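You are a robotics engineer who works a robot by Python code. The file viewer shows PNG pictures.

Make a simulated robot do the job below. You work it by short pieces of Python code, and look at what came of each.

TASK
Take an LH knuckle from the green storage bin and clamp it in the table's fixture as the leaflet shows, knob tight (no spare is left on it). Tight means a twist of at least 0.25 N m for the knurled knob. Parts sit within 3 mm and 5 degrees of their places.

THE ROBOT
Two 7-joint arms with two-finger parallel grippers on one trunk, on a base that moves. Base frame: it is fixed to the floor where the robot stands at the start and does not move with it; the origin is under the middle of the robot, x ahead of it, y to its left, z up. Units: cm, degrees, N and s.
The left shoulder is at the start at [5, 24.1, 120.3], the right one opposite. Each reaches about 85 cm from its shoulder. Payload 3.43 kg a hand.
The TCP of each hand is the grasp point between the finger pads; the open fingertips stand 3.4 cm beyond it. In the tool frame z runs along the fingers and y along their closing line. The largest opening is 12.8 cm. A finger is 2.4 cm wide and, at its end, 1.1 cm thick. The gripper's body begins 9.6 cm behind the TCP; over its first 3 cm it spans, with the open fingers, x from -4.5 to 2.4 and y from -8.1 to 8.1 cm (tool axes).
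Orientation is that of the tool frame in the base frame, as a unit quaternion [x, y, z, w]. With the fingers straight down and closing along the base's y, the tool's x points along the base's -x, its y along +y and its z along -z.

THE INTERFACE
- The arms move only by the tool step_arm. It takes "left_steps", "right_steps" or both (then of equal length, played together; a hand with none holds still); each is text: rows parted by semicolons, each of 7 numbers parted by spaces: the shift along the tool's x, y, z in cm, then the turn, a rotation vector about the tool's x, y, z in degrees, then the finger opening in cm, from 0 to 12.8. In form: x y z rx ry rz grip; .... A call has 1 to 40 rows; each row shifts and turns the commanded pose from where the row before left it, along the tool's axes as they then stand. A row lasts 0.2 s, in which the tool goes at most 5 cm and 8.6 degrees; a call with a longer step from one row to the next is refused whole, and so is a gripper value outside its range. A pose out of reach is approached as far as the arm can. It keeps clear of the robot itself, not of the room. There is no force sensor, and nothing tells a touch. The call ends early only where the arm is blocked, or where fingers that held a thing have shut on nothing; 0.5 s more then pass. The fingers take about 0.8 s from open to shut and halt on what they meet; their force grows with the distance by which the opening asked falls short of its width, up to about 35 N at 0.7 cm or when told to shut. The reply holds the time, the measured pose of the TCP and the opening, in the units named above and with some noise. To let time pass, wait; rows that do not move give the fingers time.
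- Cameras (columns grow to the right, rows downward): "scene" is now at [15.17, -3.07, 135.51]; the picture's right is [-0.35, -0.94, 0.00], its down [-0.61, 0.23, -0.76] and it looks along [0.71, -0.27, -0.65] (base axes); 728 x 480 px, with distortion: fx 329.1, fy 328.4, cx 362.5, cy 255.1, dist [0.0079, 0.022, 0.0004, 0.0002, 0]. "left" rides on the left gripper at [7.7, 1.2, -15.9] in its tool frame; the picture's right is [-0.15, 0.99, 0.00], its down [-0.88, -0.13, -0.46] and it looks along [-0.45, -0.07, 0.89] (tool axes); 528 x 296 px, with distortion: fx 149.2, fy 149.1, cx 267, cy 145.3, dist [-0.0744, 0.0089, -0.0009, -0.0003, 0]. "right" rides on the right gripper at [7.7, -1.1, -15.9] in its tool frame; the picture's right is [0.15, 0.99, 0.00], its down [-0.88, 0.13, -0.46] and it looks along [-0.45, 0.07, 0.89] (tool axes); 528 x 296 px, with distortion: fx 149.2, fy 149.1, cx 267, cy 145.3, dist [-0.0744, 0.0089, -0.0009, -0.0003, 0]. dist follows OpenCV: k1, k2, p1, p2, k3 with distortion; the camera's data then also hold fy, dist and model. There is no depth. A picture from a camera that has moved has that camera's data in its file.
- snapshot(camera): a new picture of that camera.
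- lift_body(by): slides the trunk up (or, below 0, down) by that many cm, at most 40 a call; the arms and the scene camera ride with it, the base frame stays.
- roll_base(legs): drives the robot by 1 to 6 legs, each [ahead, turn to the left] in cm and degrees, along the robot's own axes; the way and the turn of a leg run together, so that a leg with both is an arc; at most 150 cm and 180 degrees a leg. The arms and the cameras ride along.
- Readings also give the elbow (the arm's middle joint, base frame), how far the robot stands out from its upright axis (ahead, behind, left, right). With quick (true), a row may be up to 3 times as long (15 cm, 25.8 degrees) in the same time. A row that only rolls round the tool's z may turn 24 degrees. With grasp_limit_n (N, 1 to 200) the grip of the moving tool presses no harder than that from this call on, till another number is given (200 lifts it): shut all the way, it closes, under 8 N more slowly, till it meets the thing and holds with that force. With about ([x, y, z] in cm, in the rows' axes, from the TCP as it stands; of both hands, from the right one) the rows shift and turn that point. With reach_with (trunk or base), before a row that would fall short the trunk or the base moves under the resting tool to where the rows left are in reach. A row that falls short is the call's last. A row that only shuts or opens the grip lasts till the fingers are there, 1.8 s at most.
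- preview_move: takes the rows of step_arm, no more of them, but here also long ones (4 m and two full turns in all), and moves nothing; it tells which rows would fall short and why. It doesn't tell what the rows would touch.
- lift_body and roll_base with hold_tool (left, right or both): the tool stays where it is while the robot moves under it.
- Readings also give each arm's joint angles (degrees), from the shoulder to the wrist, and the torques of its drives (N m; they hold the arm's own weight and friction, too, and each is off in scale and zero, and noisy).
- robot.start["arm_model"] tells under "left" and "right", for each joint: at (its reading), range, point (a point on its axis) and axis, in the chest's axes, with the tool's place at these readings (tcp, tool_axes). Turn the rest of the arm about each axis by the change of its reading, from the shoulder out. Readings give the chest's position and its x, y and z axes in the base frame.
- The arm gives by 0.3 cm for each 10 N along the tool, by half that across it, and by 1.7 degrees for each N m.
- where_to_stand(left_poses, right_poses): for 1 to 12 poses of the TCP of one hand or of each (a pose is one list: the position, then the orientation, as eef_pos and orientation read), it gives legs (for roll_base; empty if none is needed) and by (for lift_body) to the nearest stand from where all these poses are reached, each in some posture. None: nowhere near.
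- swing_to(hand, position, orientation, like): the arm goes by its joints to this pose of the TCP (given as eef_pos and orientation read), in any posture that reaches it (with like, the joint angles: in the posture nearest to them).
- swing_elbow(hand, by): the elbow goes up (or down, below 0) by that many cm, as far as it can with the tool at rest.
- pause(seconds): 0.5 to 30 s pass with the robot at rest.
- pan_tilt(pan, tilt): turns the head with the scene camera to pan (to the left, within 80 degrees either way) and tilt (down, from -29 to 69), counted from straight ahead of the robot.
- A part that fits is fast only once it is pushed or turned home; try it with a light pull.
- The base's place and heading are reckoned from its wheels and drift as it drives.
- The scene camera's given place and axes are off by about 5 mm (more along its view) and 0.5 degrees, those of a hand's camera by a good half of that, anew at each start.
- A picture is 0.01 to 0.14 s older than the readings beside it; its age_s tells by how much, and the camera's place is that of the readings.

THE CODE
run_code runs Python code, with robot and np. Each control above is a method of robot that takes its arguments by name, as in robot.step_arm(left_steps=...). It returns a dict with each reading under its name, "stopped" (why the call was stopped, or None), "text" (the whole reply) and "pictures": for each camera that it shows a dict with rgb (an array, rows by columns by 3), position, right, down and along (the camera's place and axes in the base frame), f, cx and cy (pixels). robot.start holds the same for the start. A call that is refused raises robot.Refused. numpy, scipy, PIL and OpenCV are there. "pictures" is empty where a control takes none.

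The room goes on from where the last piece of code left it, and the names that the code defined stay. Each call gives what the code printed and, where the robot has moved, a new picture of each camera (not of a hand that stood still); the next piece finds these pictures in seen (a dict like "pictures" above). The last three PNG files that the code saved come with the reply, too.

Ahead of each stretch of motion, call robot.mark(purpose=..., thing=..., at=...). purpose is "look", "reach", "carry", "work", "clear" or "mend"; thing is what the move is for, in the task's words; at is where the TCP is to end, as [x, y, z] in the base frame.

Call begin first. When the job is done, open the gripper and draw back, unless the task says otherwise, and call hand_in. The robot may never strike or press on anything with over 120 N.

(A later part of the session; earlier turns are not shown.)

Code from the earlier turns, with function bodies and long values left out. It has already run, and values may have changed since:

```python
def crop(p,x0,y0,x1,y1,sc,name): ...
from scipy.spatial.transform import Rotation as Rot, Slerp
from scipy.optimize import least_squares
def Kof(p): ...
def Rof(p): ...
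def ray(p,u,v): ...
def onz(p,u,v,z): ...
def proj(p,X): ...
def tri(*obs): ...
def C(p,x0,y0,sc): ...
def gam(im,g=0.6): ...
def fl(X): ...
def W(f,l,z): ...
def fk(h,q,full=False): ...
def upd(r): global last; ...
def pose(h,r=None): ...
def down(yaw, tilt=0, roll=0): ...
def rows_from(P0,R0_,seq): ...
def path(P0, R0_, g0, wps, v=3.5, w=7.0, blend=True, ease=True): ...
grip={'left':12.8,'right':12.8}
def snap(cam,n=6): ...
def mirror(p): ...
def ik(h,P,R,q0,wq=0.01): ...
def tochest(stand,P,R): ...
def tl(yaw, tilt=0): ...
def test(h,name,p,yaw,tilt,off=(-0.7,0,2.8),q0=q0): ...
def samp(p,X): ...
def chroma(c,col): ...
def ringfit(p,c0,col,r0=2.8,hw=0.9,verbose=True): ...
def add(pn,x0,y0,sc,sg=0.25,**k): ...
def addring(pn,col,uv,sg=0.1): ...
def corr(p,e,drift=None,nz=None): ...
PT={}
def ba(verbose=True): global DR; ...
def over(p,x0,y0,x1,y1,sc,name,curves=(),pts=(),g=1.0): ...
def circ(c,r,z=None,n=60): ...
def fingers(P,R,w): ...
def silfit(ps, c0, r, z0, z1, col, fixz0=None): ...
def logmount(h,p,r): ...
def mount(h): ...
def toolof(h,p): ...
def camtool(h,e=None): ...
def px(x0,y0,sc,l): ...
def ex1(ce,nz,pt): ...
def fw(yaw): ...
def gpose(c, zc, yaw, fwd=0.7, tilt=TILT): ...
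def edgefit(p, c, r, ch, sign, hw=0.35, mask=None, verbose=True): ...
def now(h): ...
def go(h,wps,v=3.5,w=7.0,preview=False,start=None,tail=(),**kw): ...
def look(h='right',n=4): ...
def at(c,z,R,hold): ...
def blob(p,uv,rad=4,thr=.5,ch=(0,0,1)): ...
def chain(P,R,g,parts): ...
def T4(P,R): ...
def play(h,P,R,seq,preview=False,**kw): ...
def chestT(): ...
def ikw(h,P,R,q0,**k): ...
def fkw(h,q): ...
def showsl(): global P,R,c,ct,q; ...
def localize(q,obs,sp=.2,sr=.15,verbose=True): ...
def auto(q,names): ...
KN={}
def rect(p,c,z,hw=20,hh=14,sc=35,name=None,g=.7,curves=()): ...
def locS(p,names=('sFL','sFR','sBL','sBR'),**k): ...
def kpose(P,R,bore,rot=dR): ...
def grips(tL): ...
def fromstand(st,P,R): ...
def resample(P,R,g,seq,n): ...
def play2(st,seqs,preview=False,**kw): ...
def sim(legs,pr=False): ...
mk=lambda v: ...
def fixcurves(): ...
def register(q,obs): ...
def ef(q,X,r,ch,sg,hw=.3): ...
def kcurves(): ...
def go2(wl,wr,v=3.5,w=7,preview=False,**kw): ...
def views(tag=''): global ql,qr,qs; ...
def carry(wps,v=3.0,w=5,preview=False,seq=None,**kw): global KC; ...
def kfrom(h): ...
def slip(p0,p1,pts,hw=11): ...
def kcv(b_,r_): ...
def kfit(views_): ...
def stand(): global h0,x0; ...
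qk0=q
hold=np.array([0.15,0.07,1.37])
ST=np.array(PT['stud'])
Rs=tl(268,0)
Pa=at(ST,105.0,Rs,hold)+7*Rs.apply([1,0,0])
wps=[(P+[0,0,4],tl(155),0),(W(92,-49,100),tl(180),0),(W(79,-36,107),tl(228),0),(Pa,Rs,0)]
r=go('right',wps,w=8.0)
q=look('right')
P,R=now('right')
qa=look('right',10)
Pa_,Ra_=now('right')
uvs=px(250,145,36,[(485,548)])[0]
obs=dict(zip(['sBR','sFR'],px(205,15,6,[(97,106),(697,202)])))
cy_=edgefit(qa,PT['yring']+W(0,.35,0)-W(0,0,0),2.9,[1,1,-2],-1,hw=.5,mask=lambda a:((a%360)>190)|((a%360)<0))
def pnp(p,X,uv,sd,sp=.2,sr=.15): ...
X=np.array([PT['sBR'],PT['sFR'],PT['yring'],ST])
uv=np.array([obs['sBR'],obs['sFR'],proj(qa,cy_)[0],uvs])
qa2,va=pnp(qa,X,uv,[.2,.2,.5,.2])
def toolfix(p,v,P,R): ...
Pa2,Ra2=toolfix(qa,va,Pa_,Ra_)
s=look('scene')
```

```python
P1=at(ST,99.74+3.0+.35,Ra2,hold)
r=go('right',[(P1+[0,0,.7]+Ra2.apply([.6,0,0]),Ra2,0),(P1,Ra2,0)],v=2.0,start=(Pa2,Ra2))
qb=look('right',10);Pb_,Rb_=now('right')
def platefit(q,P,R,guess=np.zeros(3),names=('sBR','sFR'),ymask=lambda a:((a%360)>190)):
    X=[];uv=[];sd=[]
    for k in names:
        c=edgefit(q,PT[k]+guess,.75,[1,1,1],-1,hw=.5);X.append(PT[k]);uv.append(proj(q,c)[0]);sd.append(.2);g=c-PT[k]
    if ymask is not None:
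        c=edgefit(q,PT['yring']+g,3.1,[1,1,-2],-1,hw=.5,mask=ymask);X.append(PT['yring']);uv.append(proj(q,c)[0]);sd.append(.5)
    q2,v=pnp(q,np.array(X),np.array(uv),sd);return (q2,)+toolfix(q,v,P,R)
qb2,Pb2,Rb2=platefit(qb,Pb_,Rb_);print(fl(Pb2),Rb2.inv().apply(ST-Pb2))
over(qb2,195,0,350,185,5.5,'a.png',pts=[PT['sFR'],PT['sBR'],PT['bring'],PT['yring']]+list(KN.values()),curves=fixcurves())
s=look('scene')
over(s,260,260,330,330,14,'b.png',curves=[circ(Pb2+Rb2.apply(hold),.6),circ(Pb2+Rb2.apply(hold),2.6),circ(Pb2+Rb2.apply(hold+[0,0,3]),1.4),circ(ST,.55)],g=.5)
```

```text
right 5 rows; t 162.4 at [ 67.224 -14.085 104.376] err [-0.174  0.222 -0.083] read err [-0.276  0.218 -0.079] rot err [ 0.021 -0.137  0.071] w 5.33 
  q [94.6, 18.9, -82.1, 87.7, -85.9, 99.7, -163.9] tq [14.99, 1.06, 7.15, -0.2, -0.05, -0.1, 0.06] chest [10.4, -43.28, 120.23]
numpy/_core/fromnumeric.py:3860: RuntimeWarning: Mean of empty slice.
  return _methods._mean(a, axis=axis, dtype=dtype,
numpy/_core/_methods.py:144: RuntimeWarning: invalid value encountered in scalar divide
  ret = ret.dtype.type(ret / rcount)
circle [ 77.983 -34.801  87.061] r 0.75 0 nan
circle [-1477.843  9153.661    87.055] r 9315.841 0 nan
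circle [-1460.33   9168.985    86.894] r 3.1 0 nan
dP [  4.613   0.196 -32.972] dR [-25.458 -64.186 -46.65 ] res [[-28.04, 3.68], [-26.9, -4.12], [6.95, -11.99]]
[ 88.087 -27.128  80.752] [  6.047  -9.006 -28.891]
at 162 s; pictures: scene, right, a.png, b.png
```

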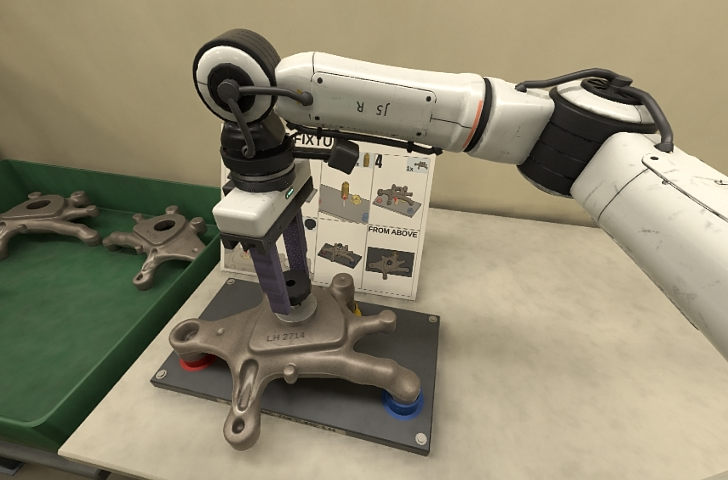

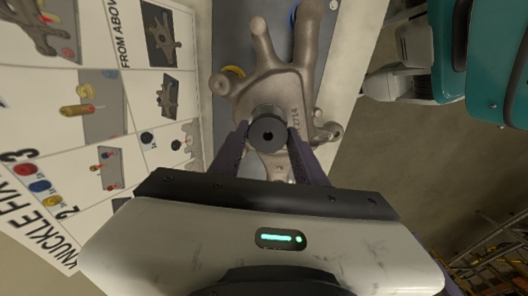

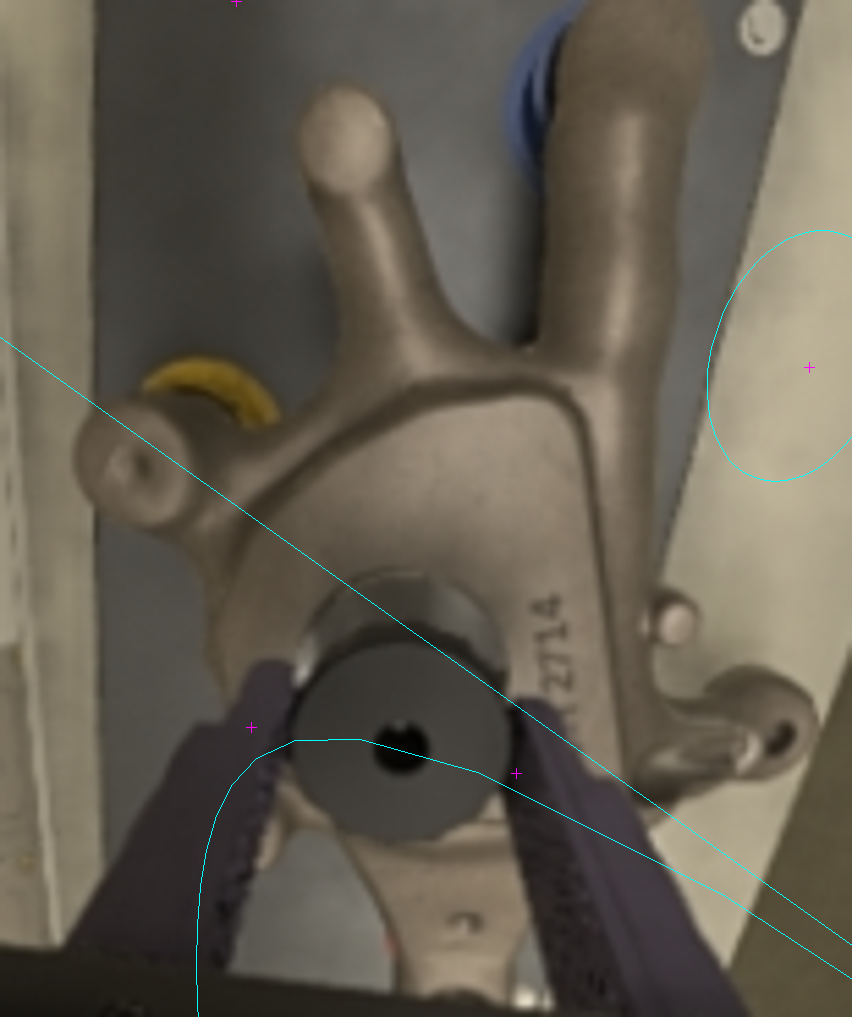

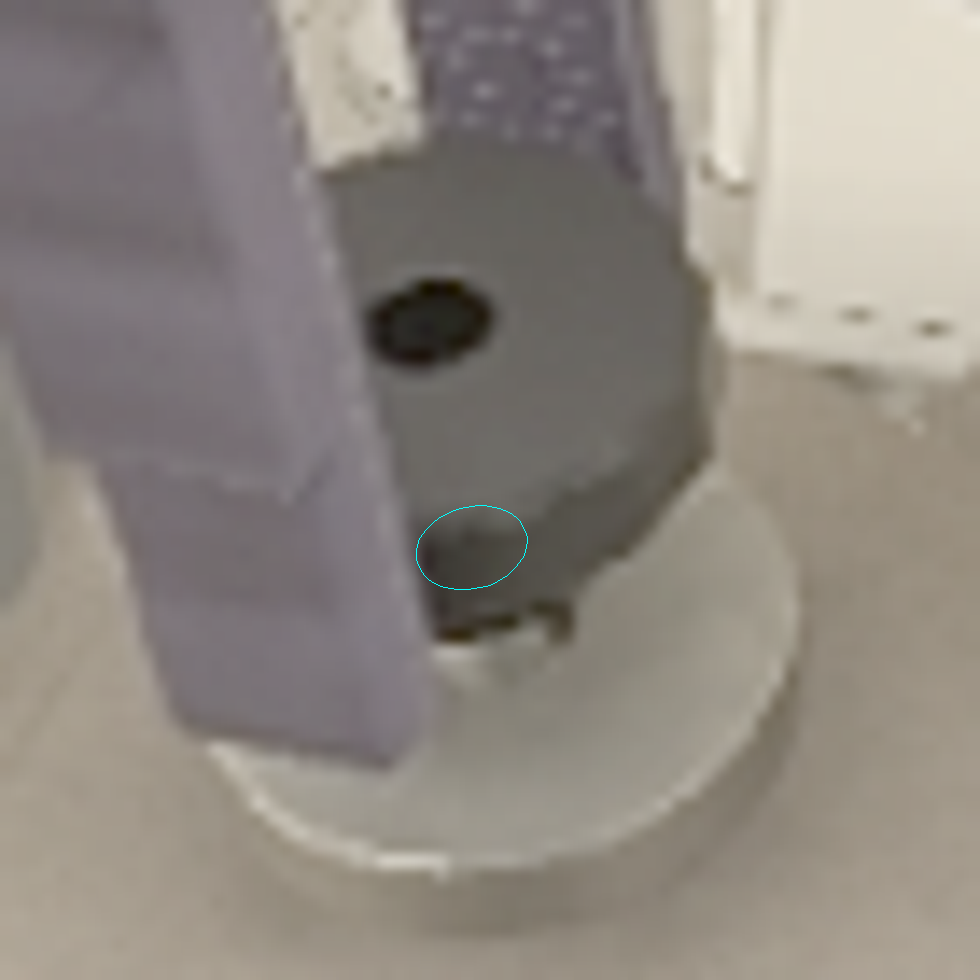

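```python
sb=look('scene',10)
ch=edgefit(sb,ST+[0,0,3.35],.6,[1,1,1],1,hw=.3)
for z in(102.9,103.0,103.1,103.2): print(z,fl(onz(sb,*proj(sb,ch)[0],z)-ST))
# features from the earlier picture
FE={}
FE['bY']=edgefit(qa2,KN['bY'],1.5,[1,1,1],-1,hw=.3)
FE['thumb']=edgefit(qa2,KN['thumb'],1.1,[1,1,1],-1,hw=.4)
FE['y']=edgefit(qa2,PT['yring'],3.1,[1,1,-2],-1,hw=.4,mask=lambda a:((a%360)>205)&((a%360)<300))
FE['sFR']=edgefit(qa2,PT['sFR'],.75,[1,1,1],-1,hw=.4)
g=W(-.1,.3,0)-W(0,0,0)
o={}
o['bY']=edgefit(qb,KN['bY']+g,1.5,[1,1,1],-1,hw=.3)
o['thumb']=edgefit(qb,KN['thumb']+g,1.1,[1,1,1],-1,hw=.4)
o['y']=edgefit(qb,PT['yring']+g,3.1,[1,1,-2],-1,hw=.4,mask=lambda a:((a%360)>205)&((a%360)<300))
o['sFR']=edgefit(qb,PT['sFR']+g,.75,[1,1,1],-1,hw=.3,mask=lambda a:((a%360)<240)|((a%360)>300))
ks=list(o)
qb2,vb=pnp(qb,np.array([FE[k] for k in ks]),np.array([proj(qb,o[k])[0] for k in ks]),[.5,.4,.5,.25])
Pb2,Rb2=toolfix(qb,vb,Pb_,Rb_);print(fl(Pb2),'stud in tool',Rb2.inv().apply(ST-Pb2),'knob top',fl(Pb2+Rb2.apply(hold)-ST))
over(qb2,195,0,350,185,5.5,'a.png',pts=[PT['sFR'],PT['bring'],PT['yring']]+list(KN.values()),curves=fixcurves())
over(sb,260,260,330,330,14,'b.png',curves=[circ(Pb2+Rb2.apply(hold),.6),circ(Pb2+Rb2.apply(hold),2.6),circ(Pb2+Rb2.apply(hold+[0,0,3]),1.4),circ(ST,.55)],g=.5)
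over(qb2,240,95,295,160,15,'c.png',curves=[circ(ST,.55),circ(Pb2+Rb2.apply(hold+[0,0,3]),.6),circ(Pb2+Rb2.apply(hold),.6)],g=.5)
```

```text
circle [ 67.24  -14.564 103.089] r 0.607 72 0.014
102.9 [ 0.083 -0.011  3.161]
103.0 [-0.002 -0.061  3.261]
103.1 [-0.087 -0.111  3.361]
103.2 [-0.172 -0.162  3.461]
circle [ 75.127 -19.298  96.712] r 1.496 55 0.044
circle [ 70.196 -27.454  95.678] r 1.087 54 0.015
circle [ 75.262 -19.155  86.894] r 3.098 19 0.008
circle [ 57.704 -34.425  87.055] r 0.744 72 0.01
circle [ 74.926 -18.91   96.712] r 1.527 47 0.027
circle [ 70.008 -27.102  95.678] r 1.079 70 0.014
circle [ 75.064 -18.638  86.894] r 3.205 18 0.008
circle [ 57.575 -34.107  87.055] r 0.756 60 0.011
dP [ 0.171 -0.314 -0.015] dR [-0.08  -0.018 -0.14 ] res [[-0.14, -0.17], [-0.17, -0.02], [-0.05, -0.7], [0.09, 0.13]]
[ 67.419 -14.42  104.35 ] stud in tool [0.026 0.092 4.611] knob top [ 0.024 -0.113  3.241]
at 162 s; pictures: a.png, b.png, c.png
```

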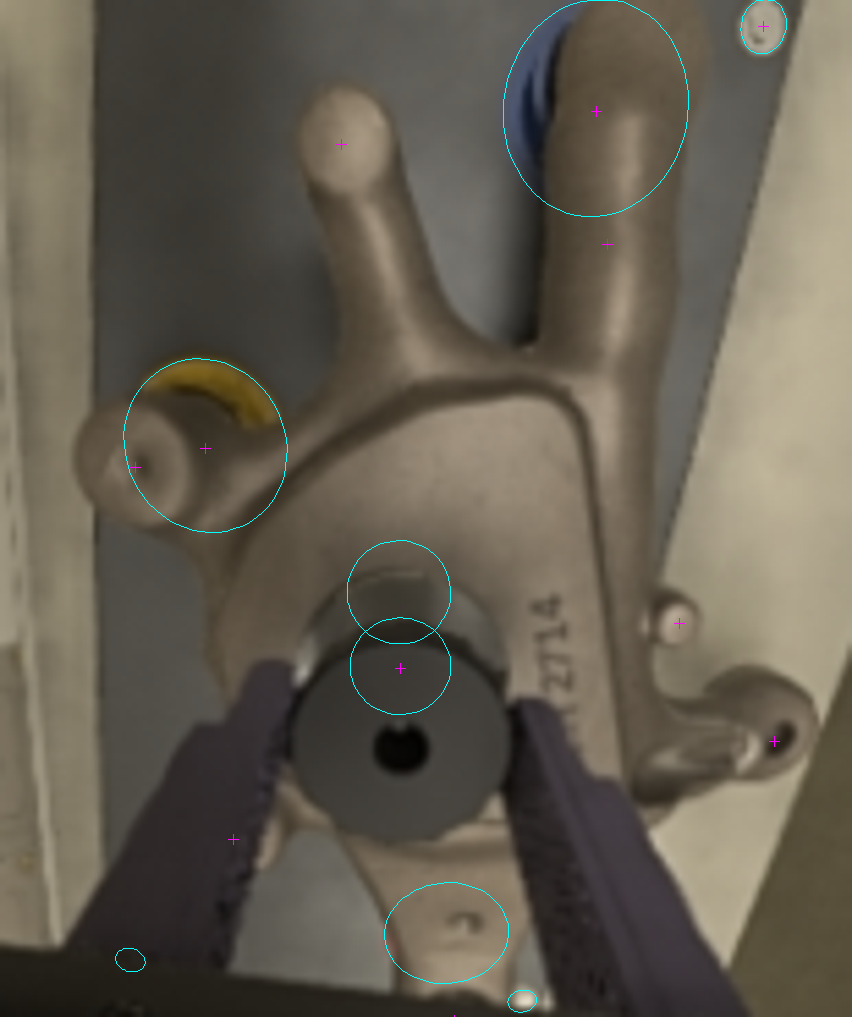

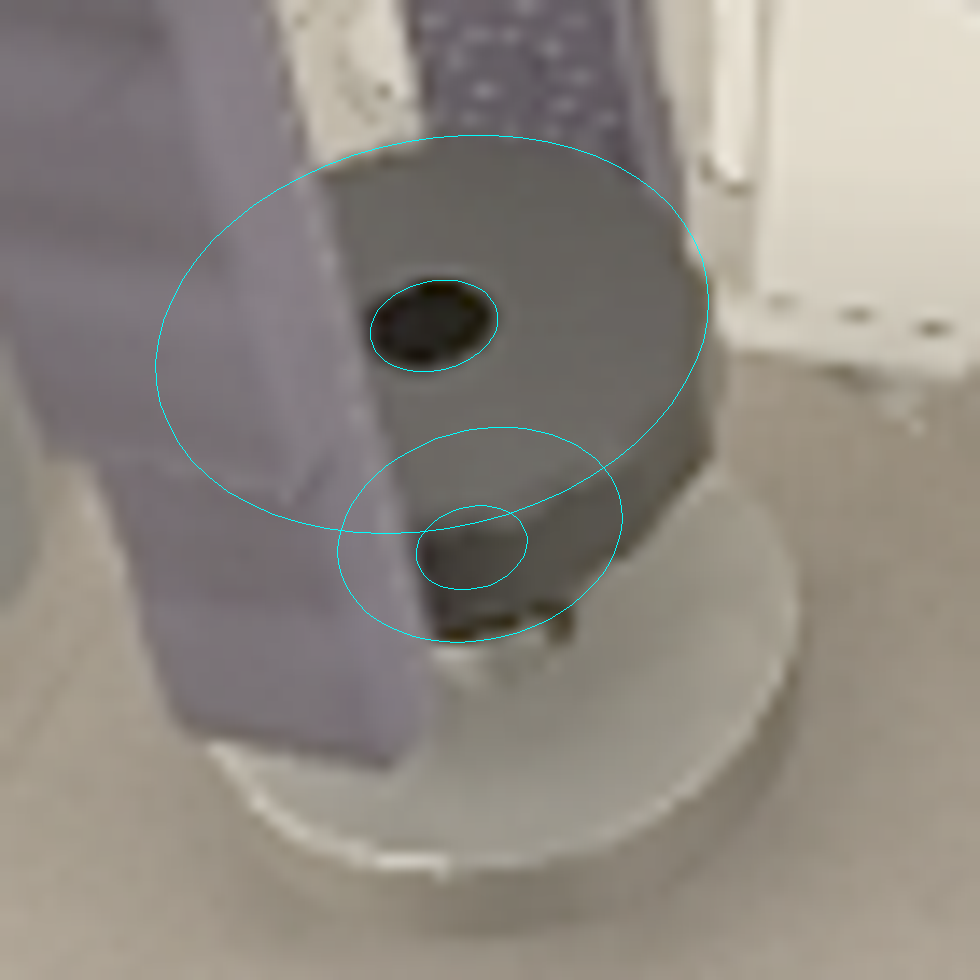

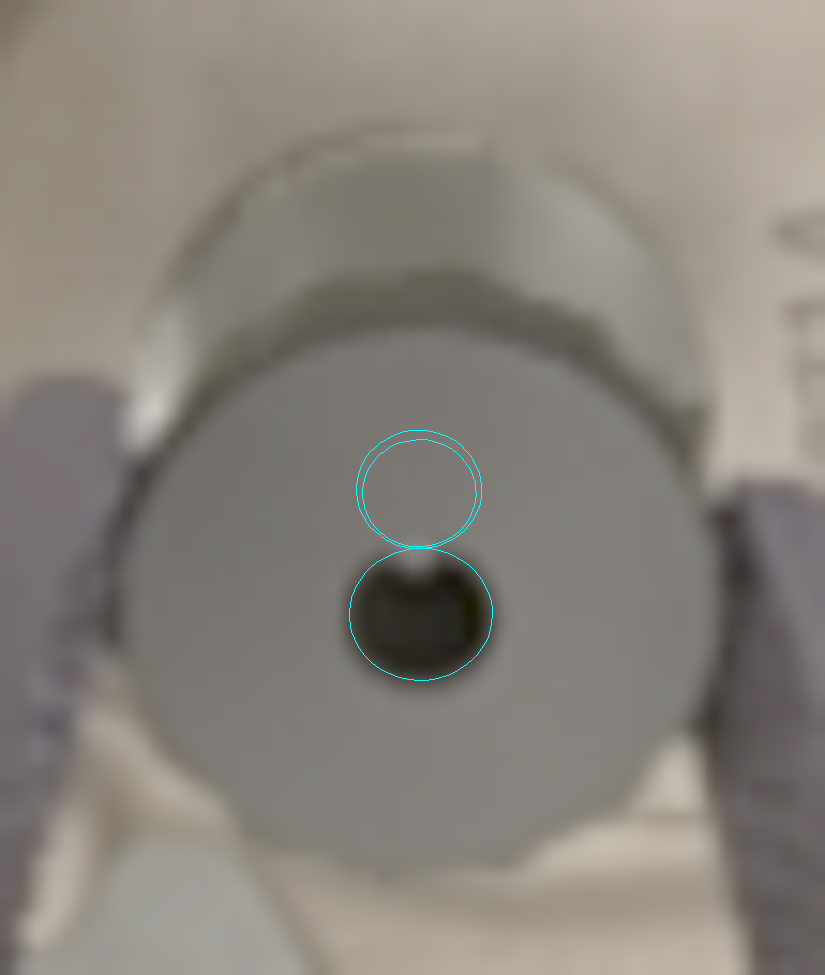

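```python
def knobz(z0,s=None,mask=None):
    s=s or look('scene',8)
    c=edgefit(s,[ST[0],ST[1],z0],.6,[1,1,1],1,hw=.35,verbose=False,mask=mask);u,v=proj(s,c)[0]
    zs=np.linspace(100,104,401);d=[np.linalg.norm((onz(s,u,v,z)-ST)[:2]) for z in zs];z=zs[int(np.argmin(d))]
    print('knob top z',round(z,2),'side',fl(onz(s,u,v,z)-ST)[:2],'px',round(u,2),round(v,2));return z,s
def step(rows,**kw):
    r=upd(robot.step_arm(right_steps='; '.join(' '.join('%.4f'%x for x in w) for w in rows),**kw));grip['right']=rows[-1][6]
    P,R=now('right')
    print(len(rows),'rows t',r['t'],'cam',fl(P),'read',fl(pose('right')[0]),'yaw',round((np.degrees(np.arctan2(*R.apply([1,0,0])[[1,0]]))+21.3)%360,1),'zaxis',fl(R.apply([0,0,1]))*57.3,'w',r['right_width'],'\n  q',r['right_joint angles'],'tq',r['right_joint torques'],'chest',r['chest position'],r["right joints allow a turn about the tool's z of"])
    if r['text'][:2]!='t:': print(r['text'][:300])
    return r
r=step([[-.09,.02,.12,0,0,0,0],[0,0,.2,0,0,0,0],[0,0,.15,0,0,0,0],[0,0,.13,0,0,0,0]])
z,s=knobz(102.6);q=look('right')
print(slip(qb,q,[(268,135)],hw=9))
over(s,260,260,330,330,14,'b.png',curves=[circ(ST,.6,z)],g=.5)
```

```text
4 rows t 163.5 cam [ 67.094 -14.042 103.834] read [ 66.967 -13.936 103.88 ] yaw 268.0 zaxis [ -0.317  -0.243 -57.299] w 5.33 
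  q [94.1, 18.6, -82.4, 87.5, -86.2, 99.3, -164.0] tq [15.53, 0.26, 7.15, -1.03, -0.77, -0.6, 0.02] chest [10.35, -43.3, 120.23] [340.0, 0.0]
knob top z 102.49 side [-0.029  0.04 ] px 289.77 285.31
[(-0.125, -0.125, 0.98)]
at 164 s; pictures: scene, right, b.png
```

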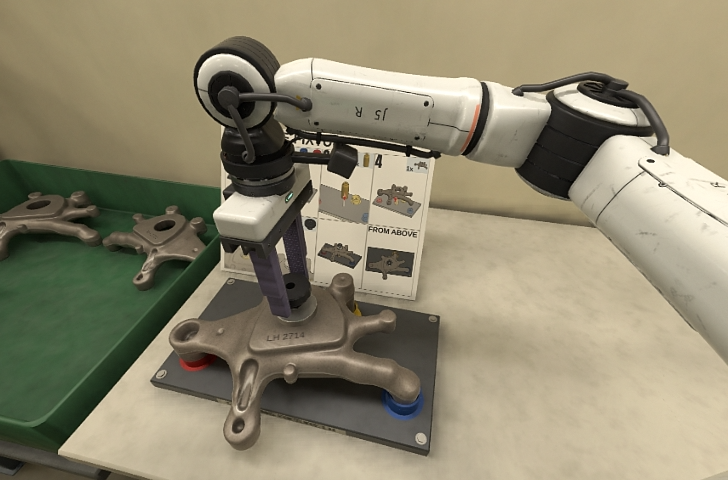

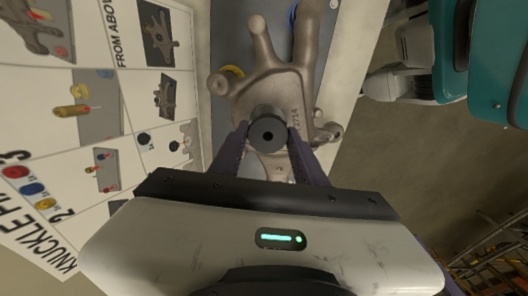

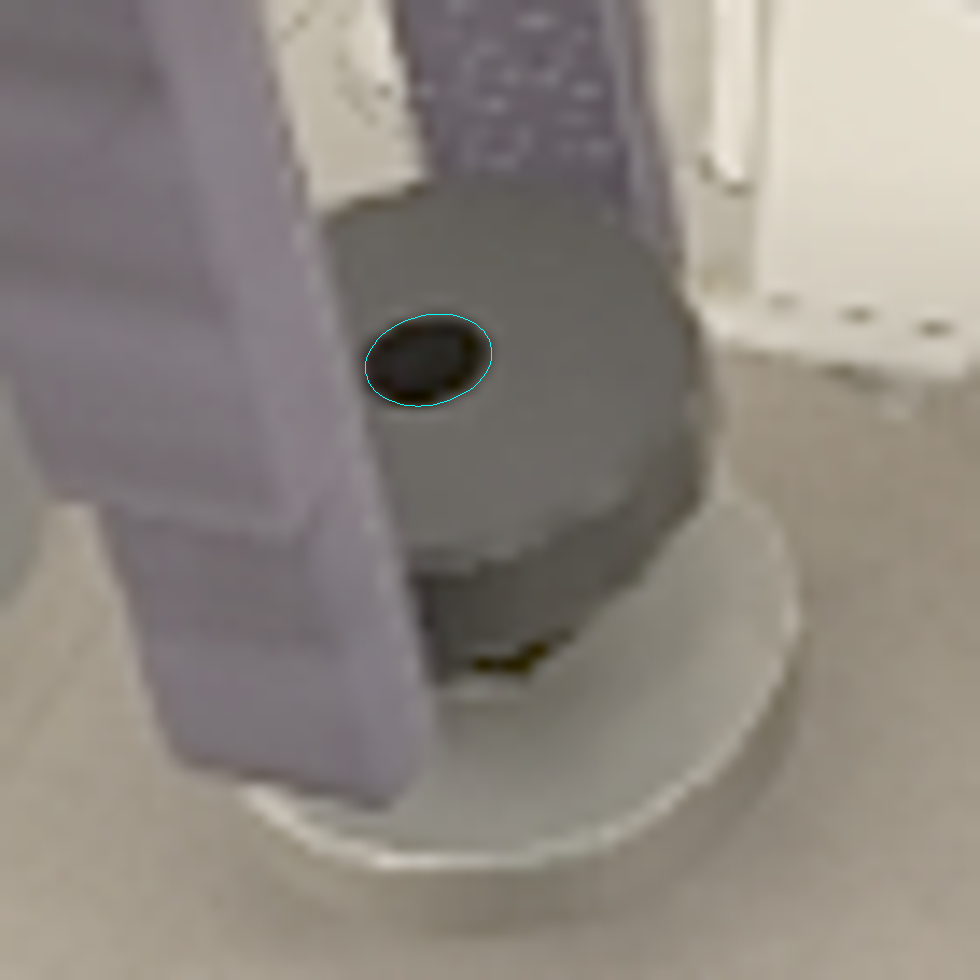

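```python
def jac(q):
    q=np.array(q,float);P,R=fkw('right',q)[:2];J=[]
    for i in range(7):
        d=q.copy();d[i]+=.01;P2,R2=fkw('right',d)[:2];J.append(np.r_[fl(P2-P)/100,fl((R2*R.inv()).as_rotvec())]/np.radians(.01))
    return np.array(J)
tq0=np.array([14.99,1.06,7.15,-0.2,-0.05,-0.1,0.06])
def force(r,t0=None):
    J=jac(r['right_joint angles']);d=np.array(r['right_joint torques'])-(tq0 if t0 is None else t0)
    sd=np.array([.6,.6,.3,.3,.08,.08,.05]);A=np.c_[J[:,:3]+np.cross(J[:,3:],[0,0,-.04]),J[:,5]]
    x=np.linalg.lstsq(A/sd[:,None],d/sd,rcond=None)[0];print('hand pushes (f,l,z) N',x[:3].round(1),'twist cw',(-x[3]).round(2),'res',(d-A@x).round(2));return x
print(jac(r['right_joint angles']).round(2));force(r)
r_=robot.preview_move(right_steps='0 0 0.02 0 0 24 0;0.01 -0.06 0.02 0 0 24 0');print(r_['text'])
```

```text
[[ 0.13  0.09  0.42  0.57 -0.82 -0.  ]
 [ 0.39 -0.23  0.01  0.06  0.04 -1.  ]
 [-0.07  0.17  0.31  0.96  0.28  0.07]
 [-0.26 -0.06 -0.02 -0.02 -0.17  0.99]
 [-0.23 -0.06  0.   -0.24  0.96  0.16]
 [ 0.06 -0.23  0.   -0.97 -0.25  0.  ]
 [-0.   -0.    0.   -0.   -0.   -1.  ]]
hand pushes (f,l,z) N [ 2.1  2.5 -0.8] twist cw -0.04 res [ 0.25 -1.01 -0.09 -0.22 -0.    0.02  0.  ]
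every row is in reach
at 164 s; pictures: scene
```

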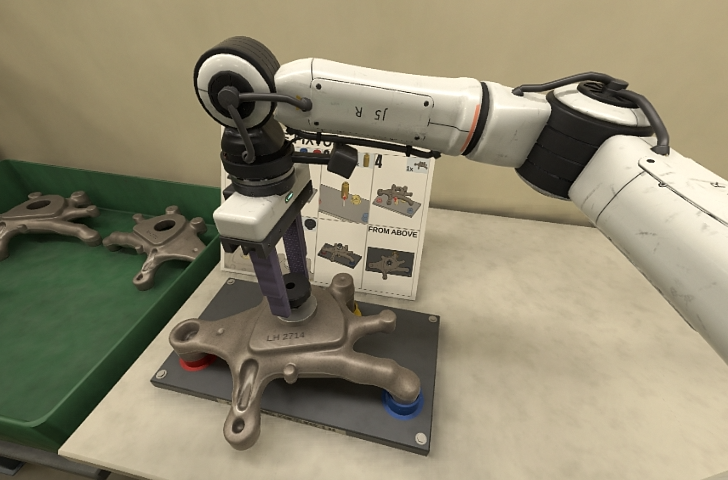

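```python
r=step([[.03,.03,.15,0,0,0,0],[0,0,.13,0,0,0,0]])
force(r);z,s=knobz(102.3);q=look('right')
print(slip(qb,q,[(268,135)],hw=9))
```

```text
2 rows t 164.2 cam [ 67.171 -14.144 103.791] read [ 66.977 -14.211 103.79 ] yaw 268.1 zaxis [ -0.201  -0.173 -57.299] w 5.33 
  q [93.9, 18.9, -82.4, 87.9, -86.3, 99.2, -163.8] tq [13.0, 1.15, 5.54, -0.92, -0.64, -0.45, 0.01] chest [10.35, -43.28, 120.24] [340.0, 0.0]
hand pushes (f,l,z) N [ 1.8  1.8 -5.9] twist cw -0.04 res [-0.05 -0.1   0.   -0.29  0.02  0.   -0.01]
knob top z 102.19 side [0.001 0.007] px 290.58 286.67
[(0.0, -0.25, 0.98)]
at 164 s; pictures: scene
```

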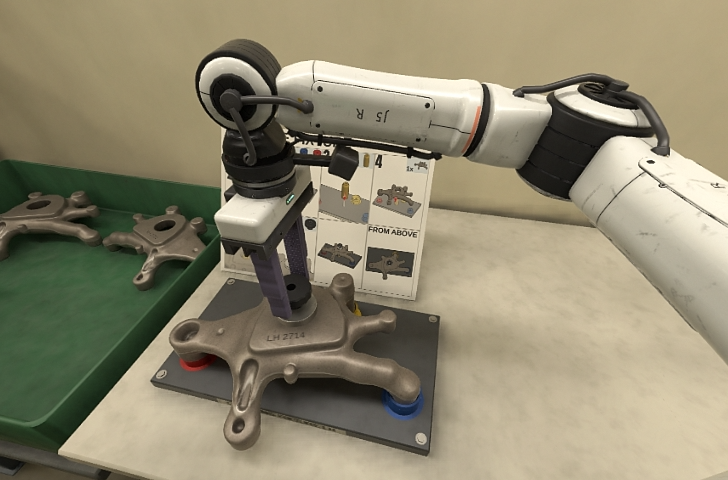

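```python
robot.mark(purpose='work',thing='knurled knob',at=[float(ST[0]),float(ST[1]),102.7])
def turnrows(angs,h=(0,0),feed=0,g=0):
    rows=[];h=np.array([h[0],h[1],0.])
    for a in angs:
        d=h-Rot.from_euler('z',a,degrees=True).apply(h);rows.append([d[0],d[1],feed*a/360,0,0,a,g])
    return rows
try:
    r=step(turnrows([12,22,22,22,22,22,22,22],(.15,.05),.2))
except robot.Refused as e:
    print('refused',e)
else:
    force(r);z,s=knobz(102.1);q=look('right');print(slip(qb,q,[(268,135)],hw=9))
    over(s,260,260,330,330,14,'b.png',curves=[circ(ST,.6,z)],g=.5)
```

```text
8 rows t 166.2 cam [ 67.007 -14.405 103.666] read [ 66.994 -14.419 103.59 ] yaw 102.3 zaxis [  0.14   -0.22  -57.299] w 5.33 
  q [97.8, 19.8, -87.5, 88.9, -82.8, 95.5, 1.9] tq [14.81, 0.76, 6.53, -1.83, -0.86, -0.95, 0.1] chest [10.43, -43.21, 120.11] [170.0, -170.0]
hand pushes (f,l,z) N [ 2.3  3.7 -3.3] twist cw 0.06 res [ 0.36 -0.33 -0.2  -0.8   0.06 -0.   -0.02]
knob top z 102.27 side [ 1.591 -3.653] px 319.77 281.44
[(0.0, -0.25, 0.96)]
at 166 s; pictures: scene, right, b.png
```

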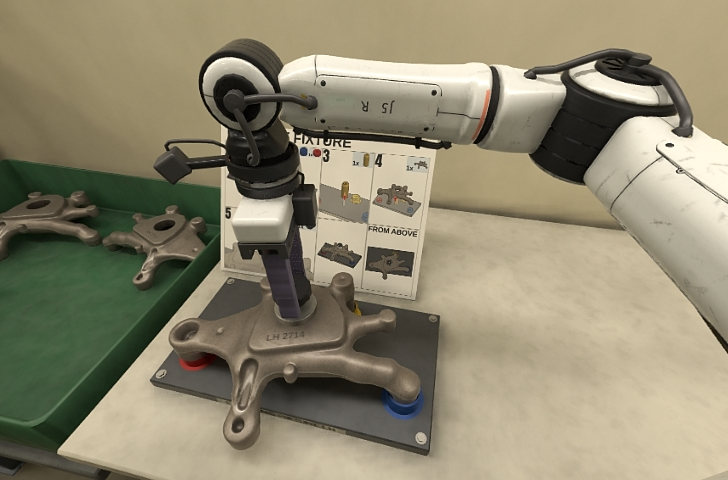

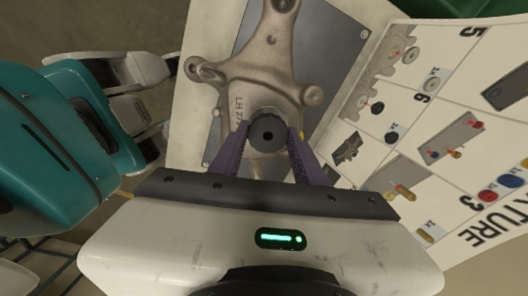

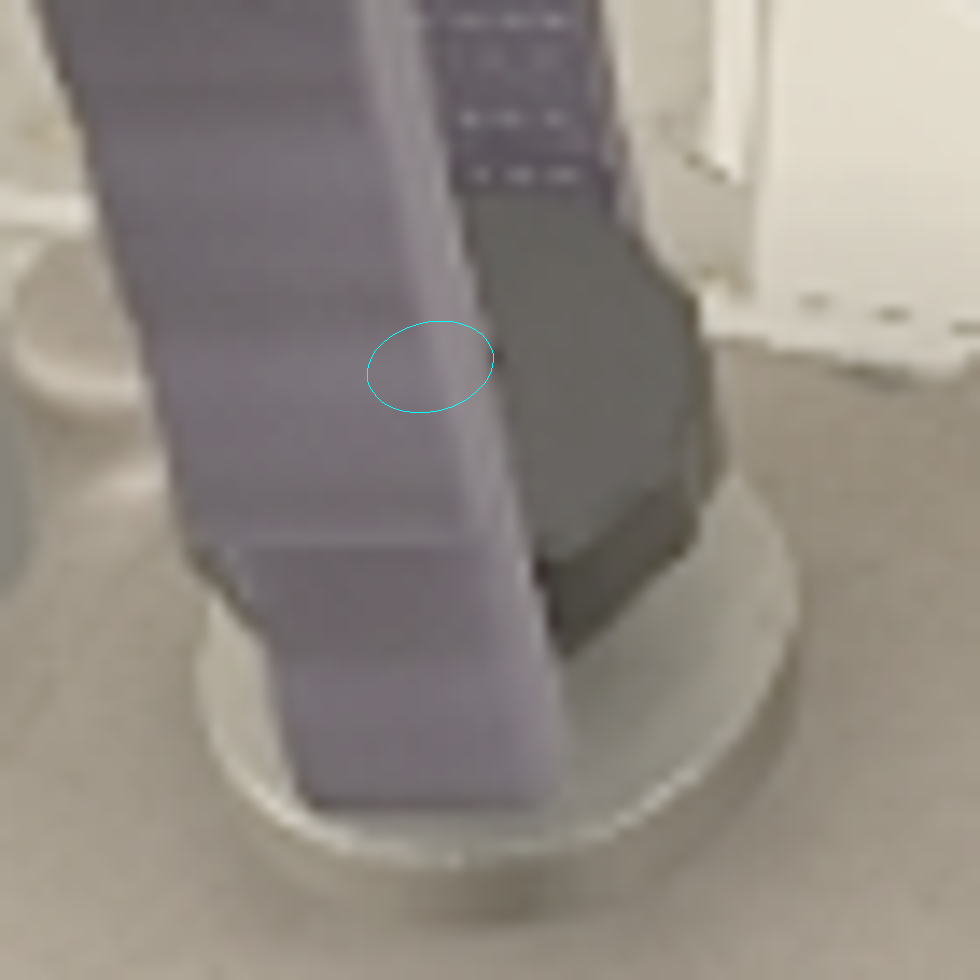

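```python
rows=turnrows([22]*7+[8],(.15,.05),.25);rows[0][0]+=-.04;rows[0][1]+=-.04
r=step(rows)
force(r);z,s=knobz(102.1);q=look('right');print(slip(qb,q,[(268,135)],hw=9))
over(s,260,260,330,330,14,'b.png',curves=[circ(ST,.6,102.0),circ(ST,2.6,102.0)],g=.5)
```

```text
8 rows t 168.2 cam [ 66.919 -14.109 103.498] read [ 66.987 -14.154 103.52 ] yaw 300.3 zaxis [ -0.173  -0.17  -57.299] w 5.33 
  q [102.0, 19.3, -93.3, 88.3, -78.5, 91.2, 163.2] tq [13.81, 1.6, 5.38, -1.18, -0.59, -0.45, 0.1] chest [10.44, -43.18, 120.11] [10.0, -330.0]
hand pushes (f,l,z) N [ 1.8  1.7 -5.2] twist cw 0.06 res [ 0.51  0.36 -0.29 -0.56  0.06 -0.02 -0.02]
knob top z 101.85 side [ 0.124 -0.205] px 292.7 287.36
[(0.125, -0.125, 0.93)]
at 168 s; pictures: scene, right, b.png
```

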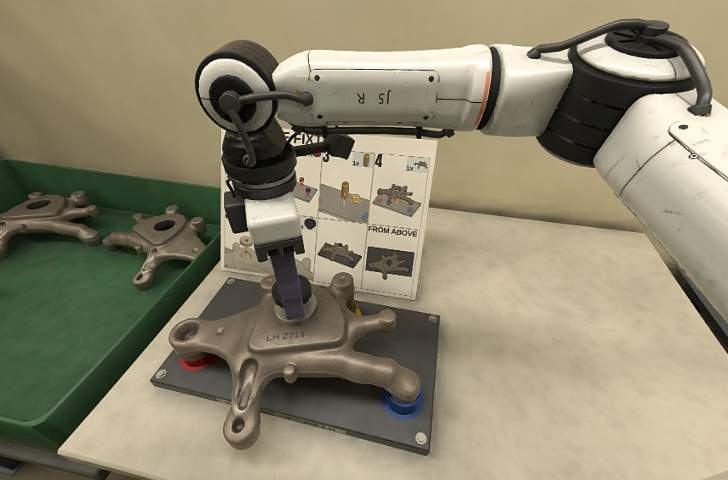

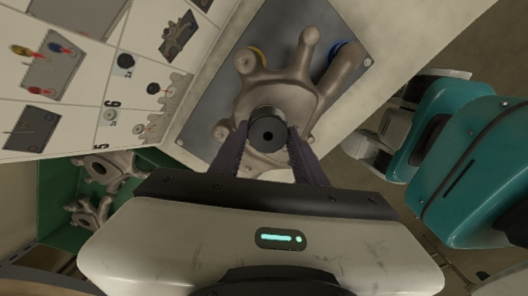

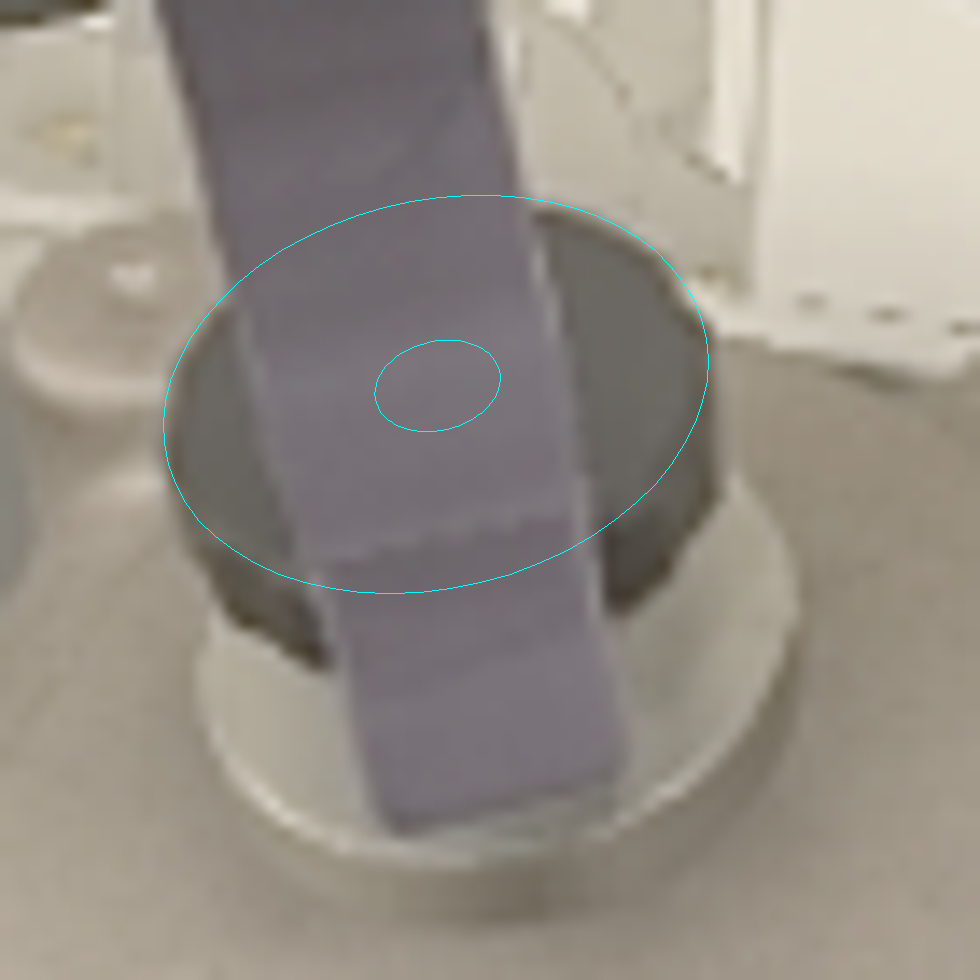

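```python
def back(d=(0,0,0),tot=326,g=6.7):
    angs=np.array([.6]+[1]*13+[.6]);angs=angs/angs.sum()*tot
    rows=[[0,0,0,0,0,0,g]];a=0;d=np.array(d,float)
    for i,x in enumerate(angs):
        s=Rot.from_euler('z',a,degrees=True).apply(d/4) if i<4 else np.zeros(3)
        rows.append([*s,0,0,-x,g]);a+=x
    return rows
r=step(back((.15,.07,-.1)))
force(r);z,s=knobz(102.0);q=look('right');P,R=now('right')
c=edgefit(q,P+R.apply([0,0,1.4]),.6,[1,1,1],1,hw=.3);print('in tool',R.inv().apply(c-P))
over(s,260,260,330,330,14,'b.png',curves=[circ(ST,.6,z),circ(ST,2.6,z)],g=.5)
over(q,220,85,320,175,9,'a.png',curves=[circ(c,.6)]+fingers(P,R,6.7),g=.6)
```

```text
16 rows t 172.3 cam [ 67.051 -14.17  103.514] read [ 66.913 -14.129 103.37 ] yaw 266.4 zaxis [  0.182   0.106 -57.3  ] w 6.73 
  q [93.2, 19.3, -82.5, 89.2, -87.3, 98.7, -161.4] tq [14.54, 0.47, 6.59, -0.04, -0.07, -0.07, 0.06] chest [10.5, -43.25, 120.56] [330.0, -10.0]
hand pushes (f,l,z) N [ 0.  -0.1 -1.5] twist cw -0.01 res [ 0.2  -0.6  -0.06  0.14 -0.02  0.01  0.01]
knob top z 102.05 side [-0.004  0.016] px 291.04 289.13
circle [ 67.054 -14.078 102.114] r 0.643 72 0.005
in tool [-0.089  0.007  1.4  ]
at 172 s; pictures: scene, right, b.png, a.png
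```

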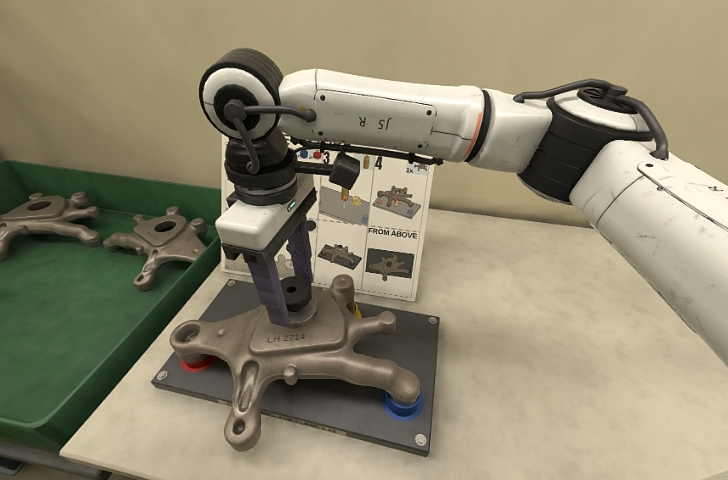

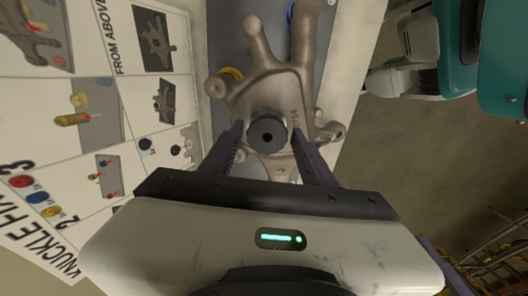

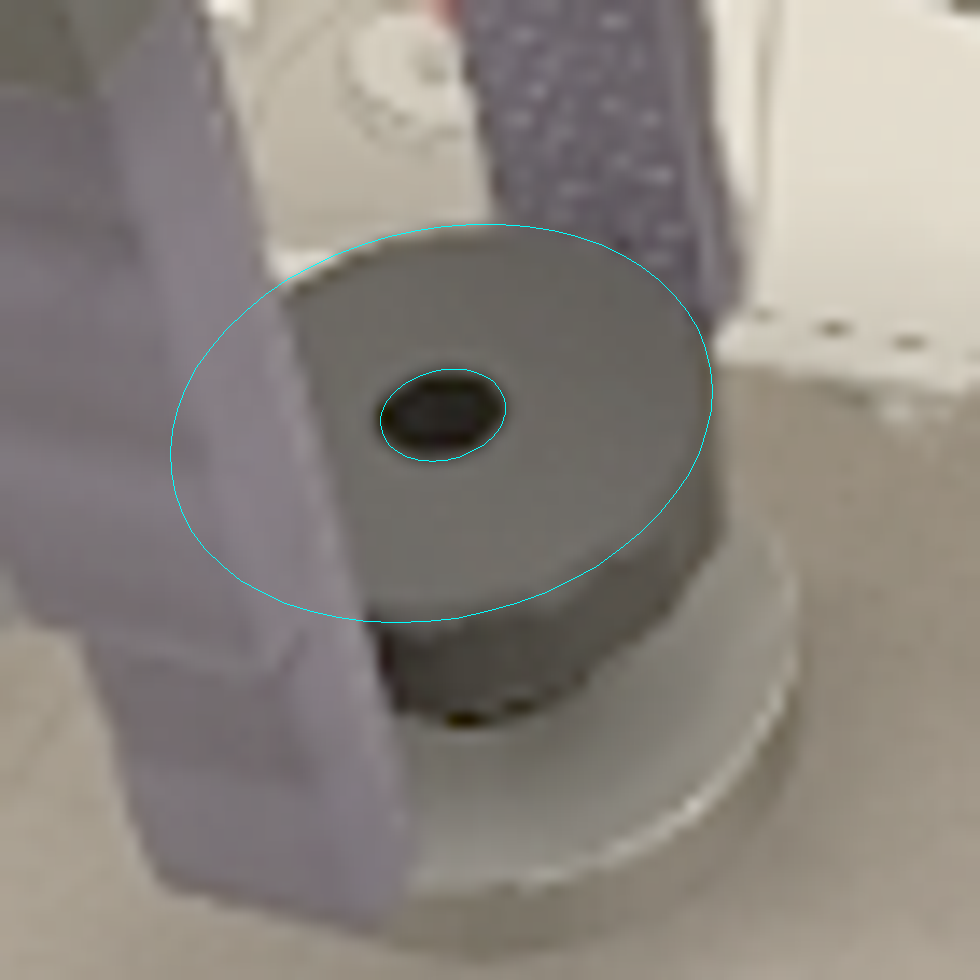

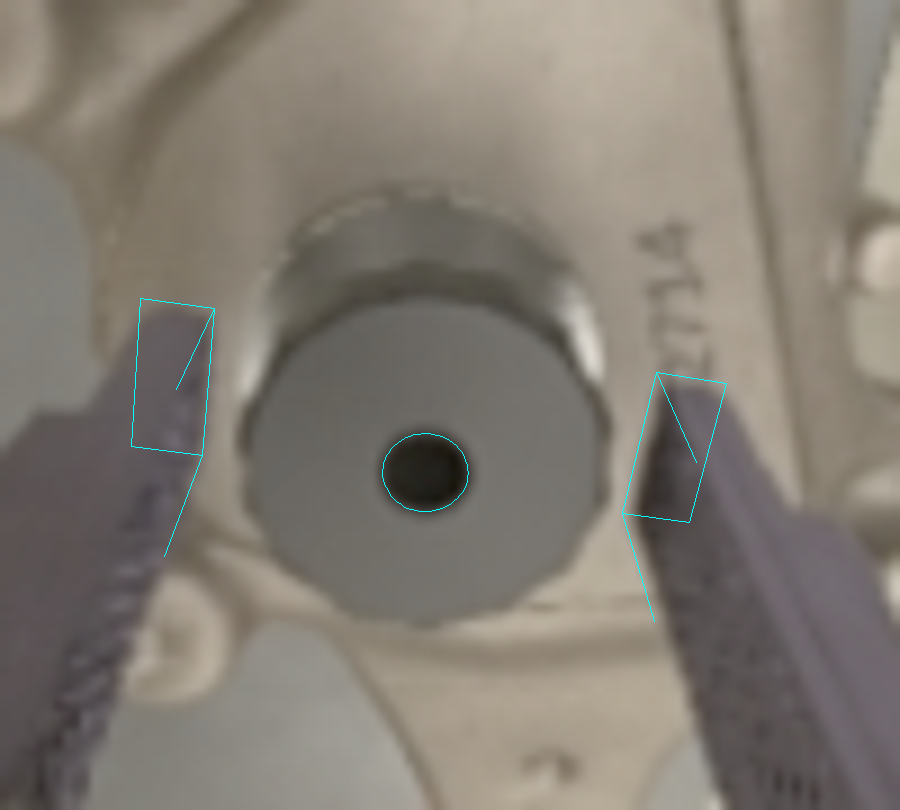

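```python
S_=[s];Q_=[q];tq0=np.array(r['right_joint torques'])
def stroke(d=(0,0,0),tot=326,feed=.22,h=(0,0)):
    angs=np.array([.6]+[1]*13+[.6]);angs=angs/angs.sum()*tot
    return [[*d,0,0,0,6.0],[0,0,0,0,0,0,0]]+turnrows(angs,h,feed)
r=step(stroke((-.08,-.04,0)))
force(r);q=look('right');P,R=now('right')
c=edgefit(q,P+R.apply([0,0,1.4]),.6,[1,1,1],1,hw=.3);print('in tool',R.inv().apply(c-P))
s=look('scene');over(s,260,260,330,330,14,'b.png',curves=[circ(ST,2.6,101.85)],g=.5)
```

```text
17 rows t 176.7 cam [ 67.092 -14.313 103.259] read [ 66.979 -14.189 103.26 ] yaw 299.9 zaxis [  0.03   -0.089 -57.3  ] w 5.28 
  q [101.5, 19.5, -93.5, 88.9, -79.3, 90.7, 163.9] tq [16.03, 1.46, 6.45, -2.44, -1.07, -0.02, 0.06] chest [10.3, -43.2, 120.26] [10.0, -330.0]
hand pushes (f,l,z) N [3.9 0.8 1.3] twist cw 0.03 res [ 0.17 -0.33 -0.25 -1.15  0.09 -0.   -0.03]
circle [ 66.996 -14.307 101.859] r 0.638 72 0.006
in tool [-0.054  0.08   1.4  ]
at 177 s; pictures: scene, right, b.png
```

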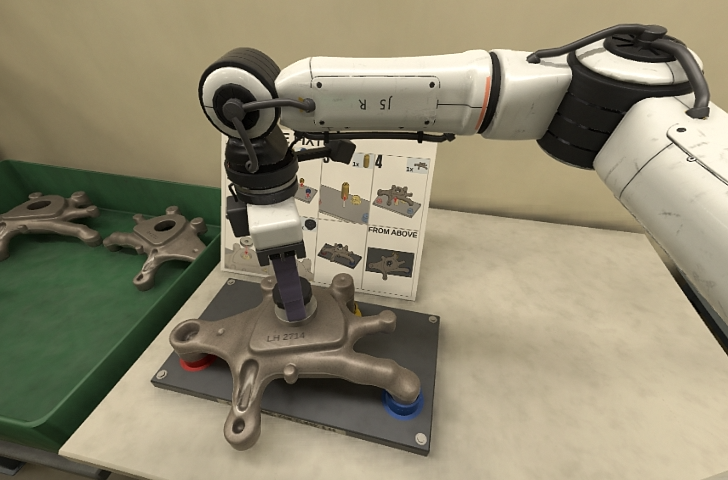

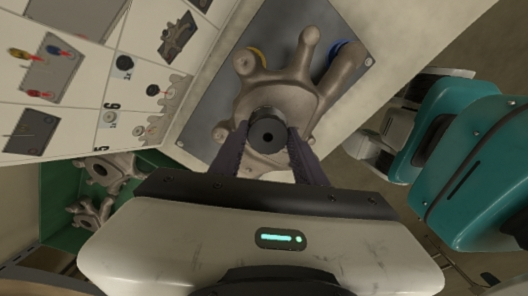

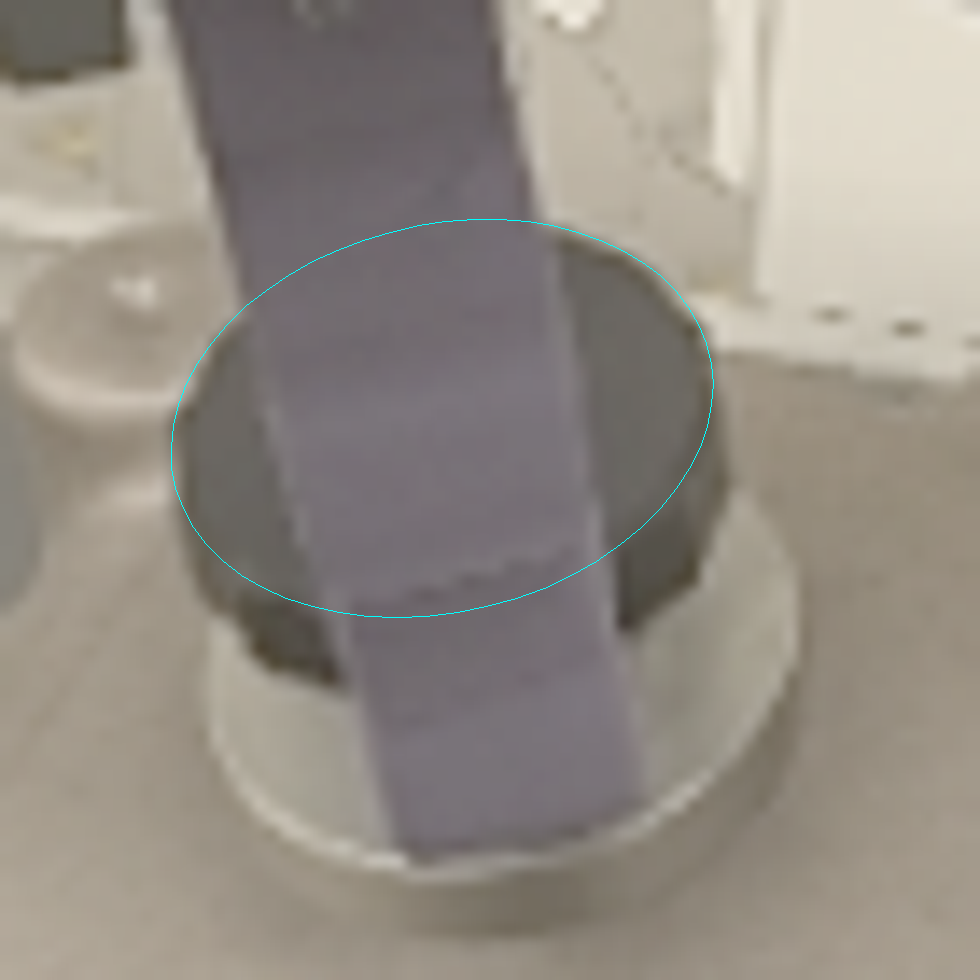

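```python
r=step(back((-.05,.05,0)))
force(r);z,s=knobz(101.85);q=look('right');P,R=now('right');S_.append(s);Q_.append(q)
c=edgefit(q,P+R.apply([0,0,1.4]),.6,[1,1,1],1,hw=.3);print('in tool',R.inv().apply(c-P))
def relz(s,z0):
    sh=np.array(slip(sb,s,[(286,338),(343,281),(290,372),(221,331)],hw=10));m=sh[:,:2].mean(0)
    c=edgefit(s,[ST[0],ST[1],z0],.6,[1,1,1],1,hw=.35,verbose=False);u,v=proj(s,c)[0]-m
    zs=np.linspace(100,104,401);d=[np.linalg.norm((onz(sb,u,v,z)-ST)[:2]) for z in zs];z=zs[int(np.argmin(d))];print('registered knob top',round(z,2),'side',round(min(d),2),sh.tolist());return z
relz(S_[0],102.05);relz(s,z)
over(s,260,260,330,330,14,'b.png',curves=[circ(ST,.6,z),circ(ST,2.6,z)],g=.5)
```

```text
16 rows t 180.6 cam [ 67.1   -14.172 103.131] read [ 67.059 -14.008 103.24 ] yaw 266.1 zaxis [ -0.073  -0.384 -57.299] w 6.68 
  q [93.3, 18.7, -82.6, 88.1, -87.0, 99.0, -161.6] tq [15.47, -0.01, 6.49, -0.2, -0.06, 0.07, 0.07] chest [10.35, -43.19, 120.21] [330.0, -10.0]
hand pushes (f,l,z) N [ 0.1 -0.5  0.7] twist cw 0.01 res [ 0.66 -0.65 -0.22 -0.14  0.01  0.    0.  ]
knob top z 101.89 side [-0.018  0.022] px 290.83 288.48
circle [ 67.058 -14.218 101.731] r 0.647 72 0.005
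in tool [0.039 0.038 1.4  ]
registered knob top 101.99 side 0.01 [[0.25, 1.5, 0.95], [0.0, 1.375, 0.99], [0.375, 1.25, 0.99], [0.75, 1.25, 0.98]]
registered knob top 101.87 side 0.01 [[0.0, 0.125, 0.98], [0.0, 0.125, 0.99], [-0.125, 0.125, 1.0], [0.0, 0.125, 0.99]]
at 181 s; pictures: scene, right, b.png
```

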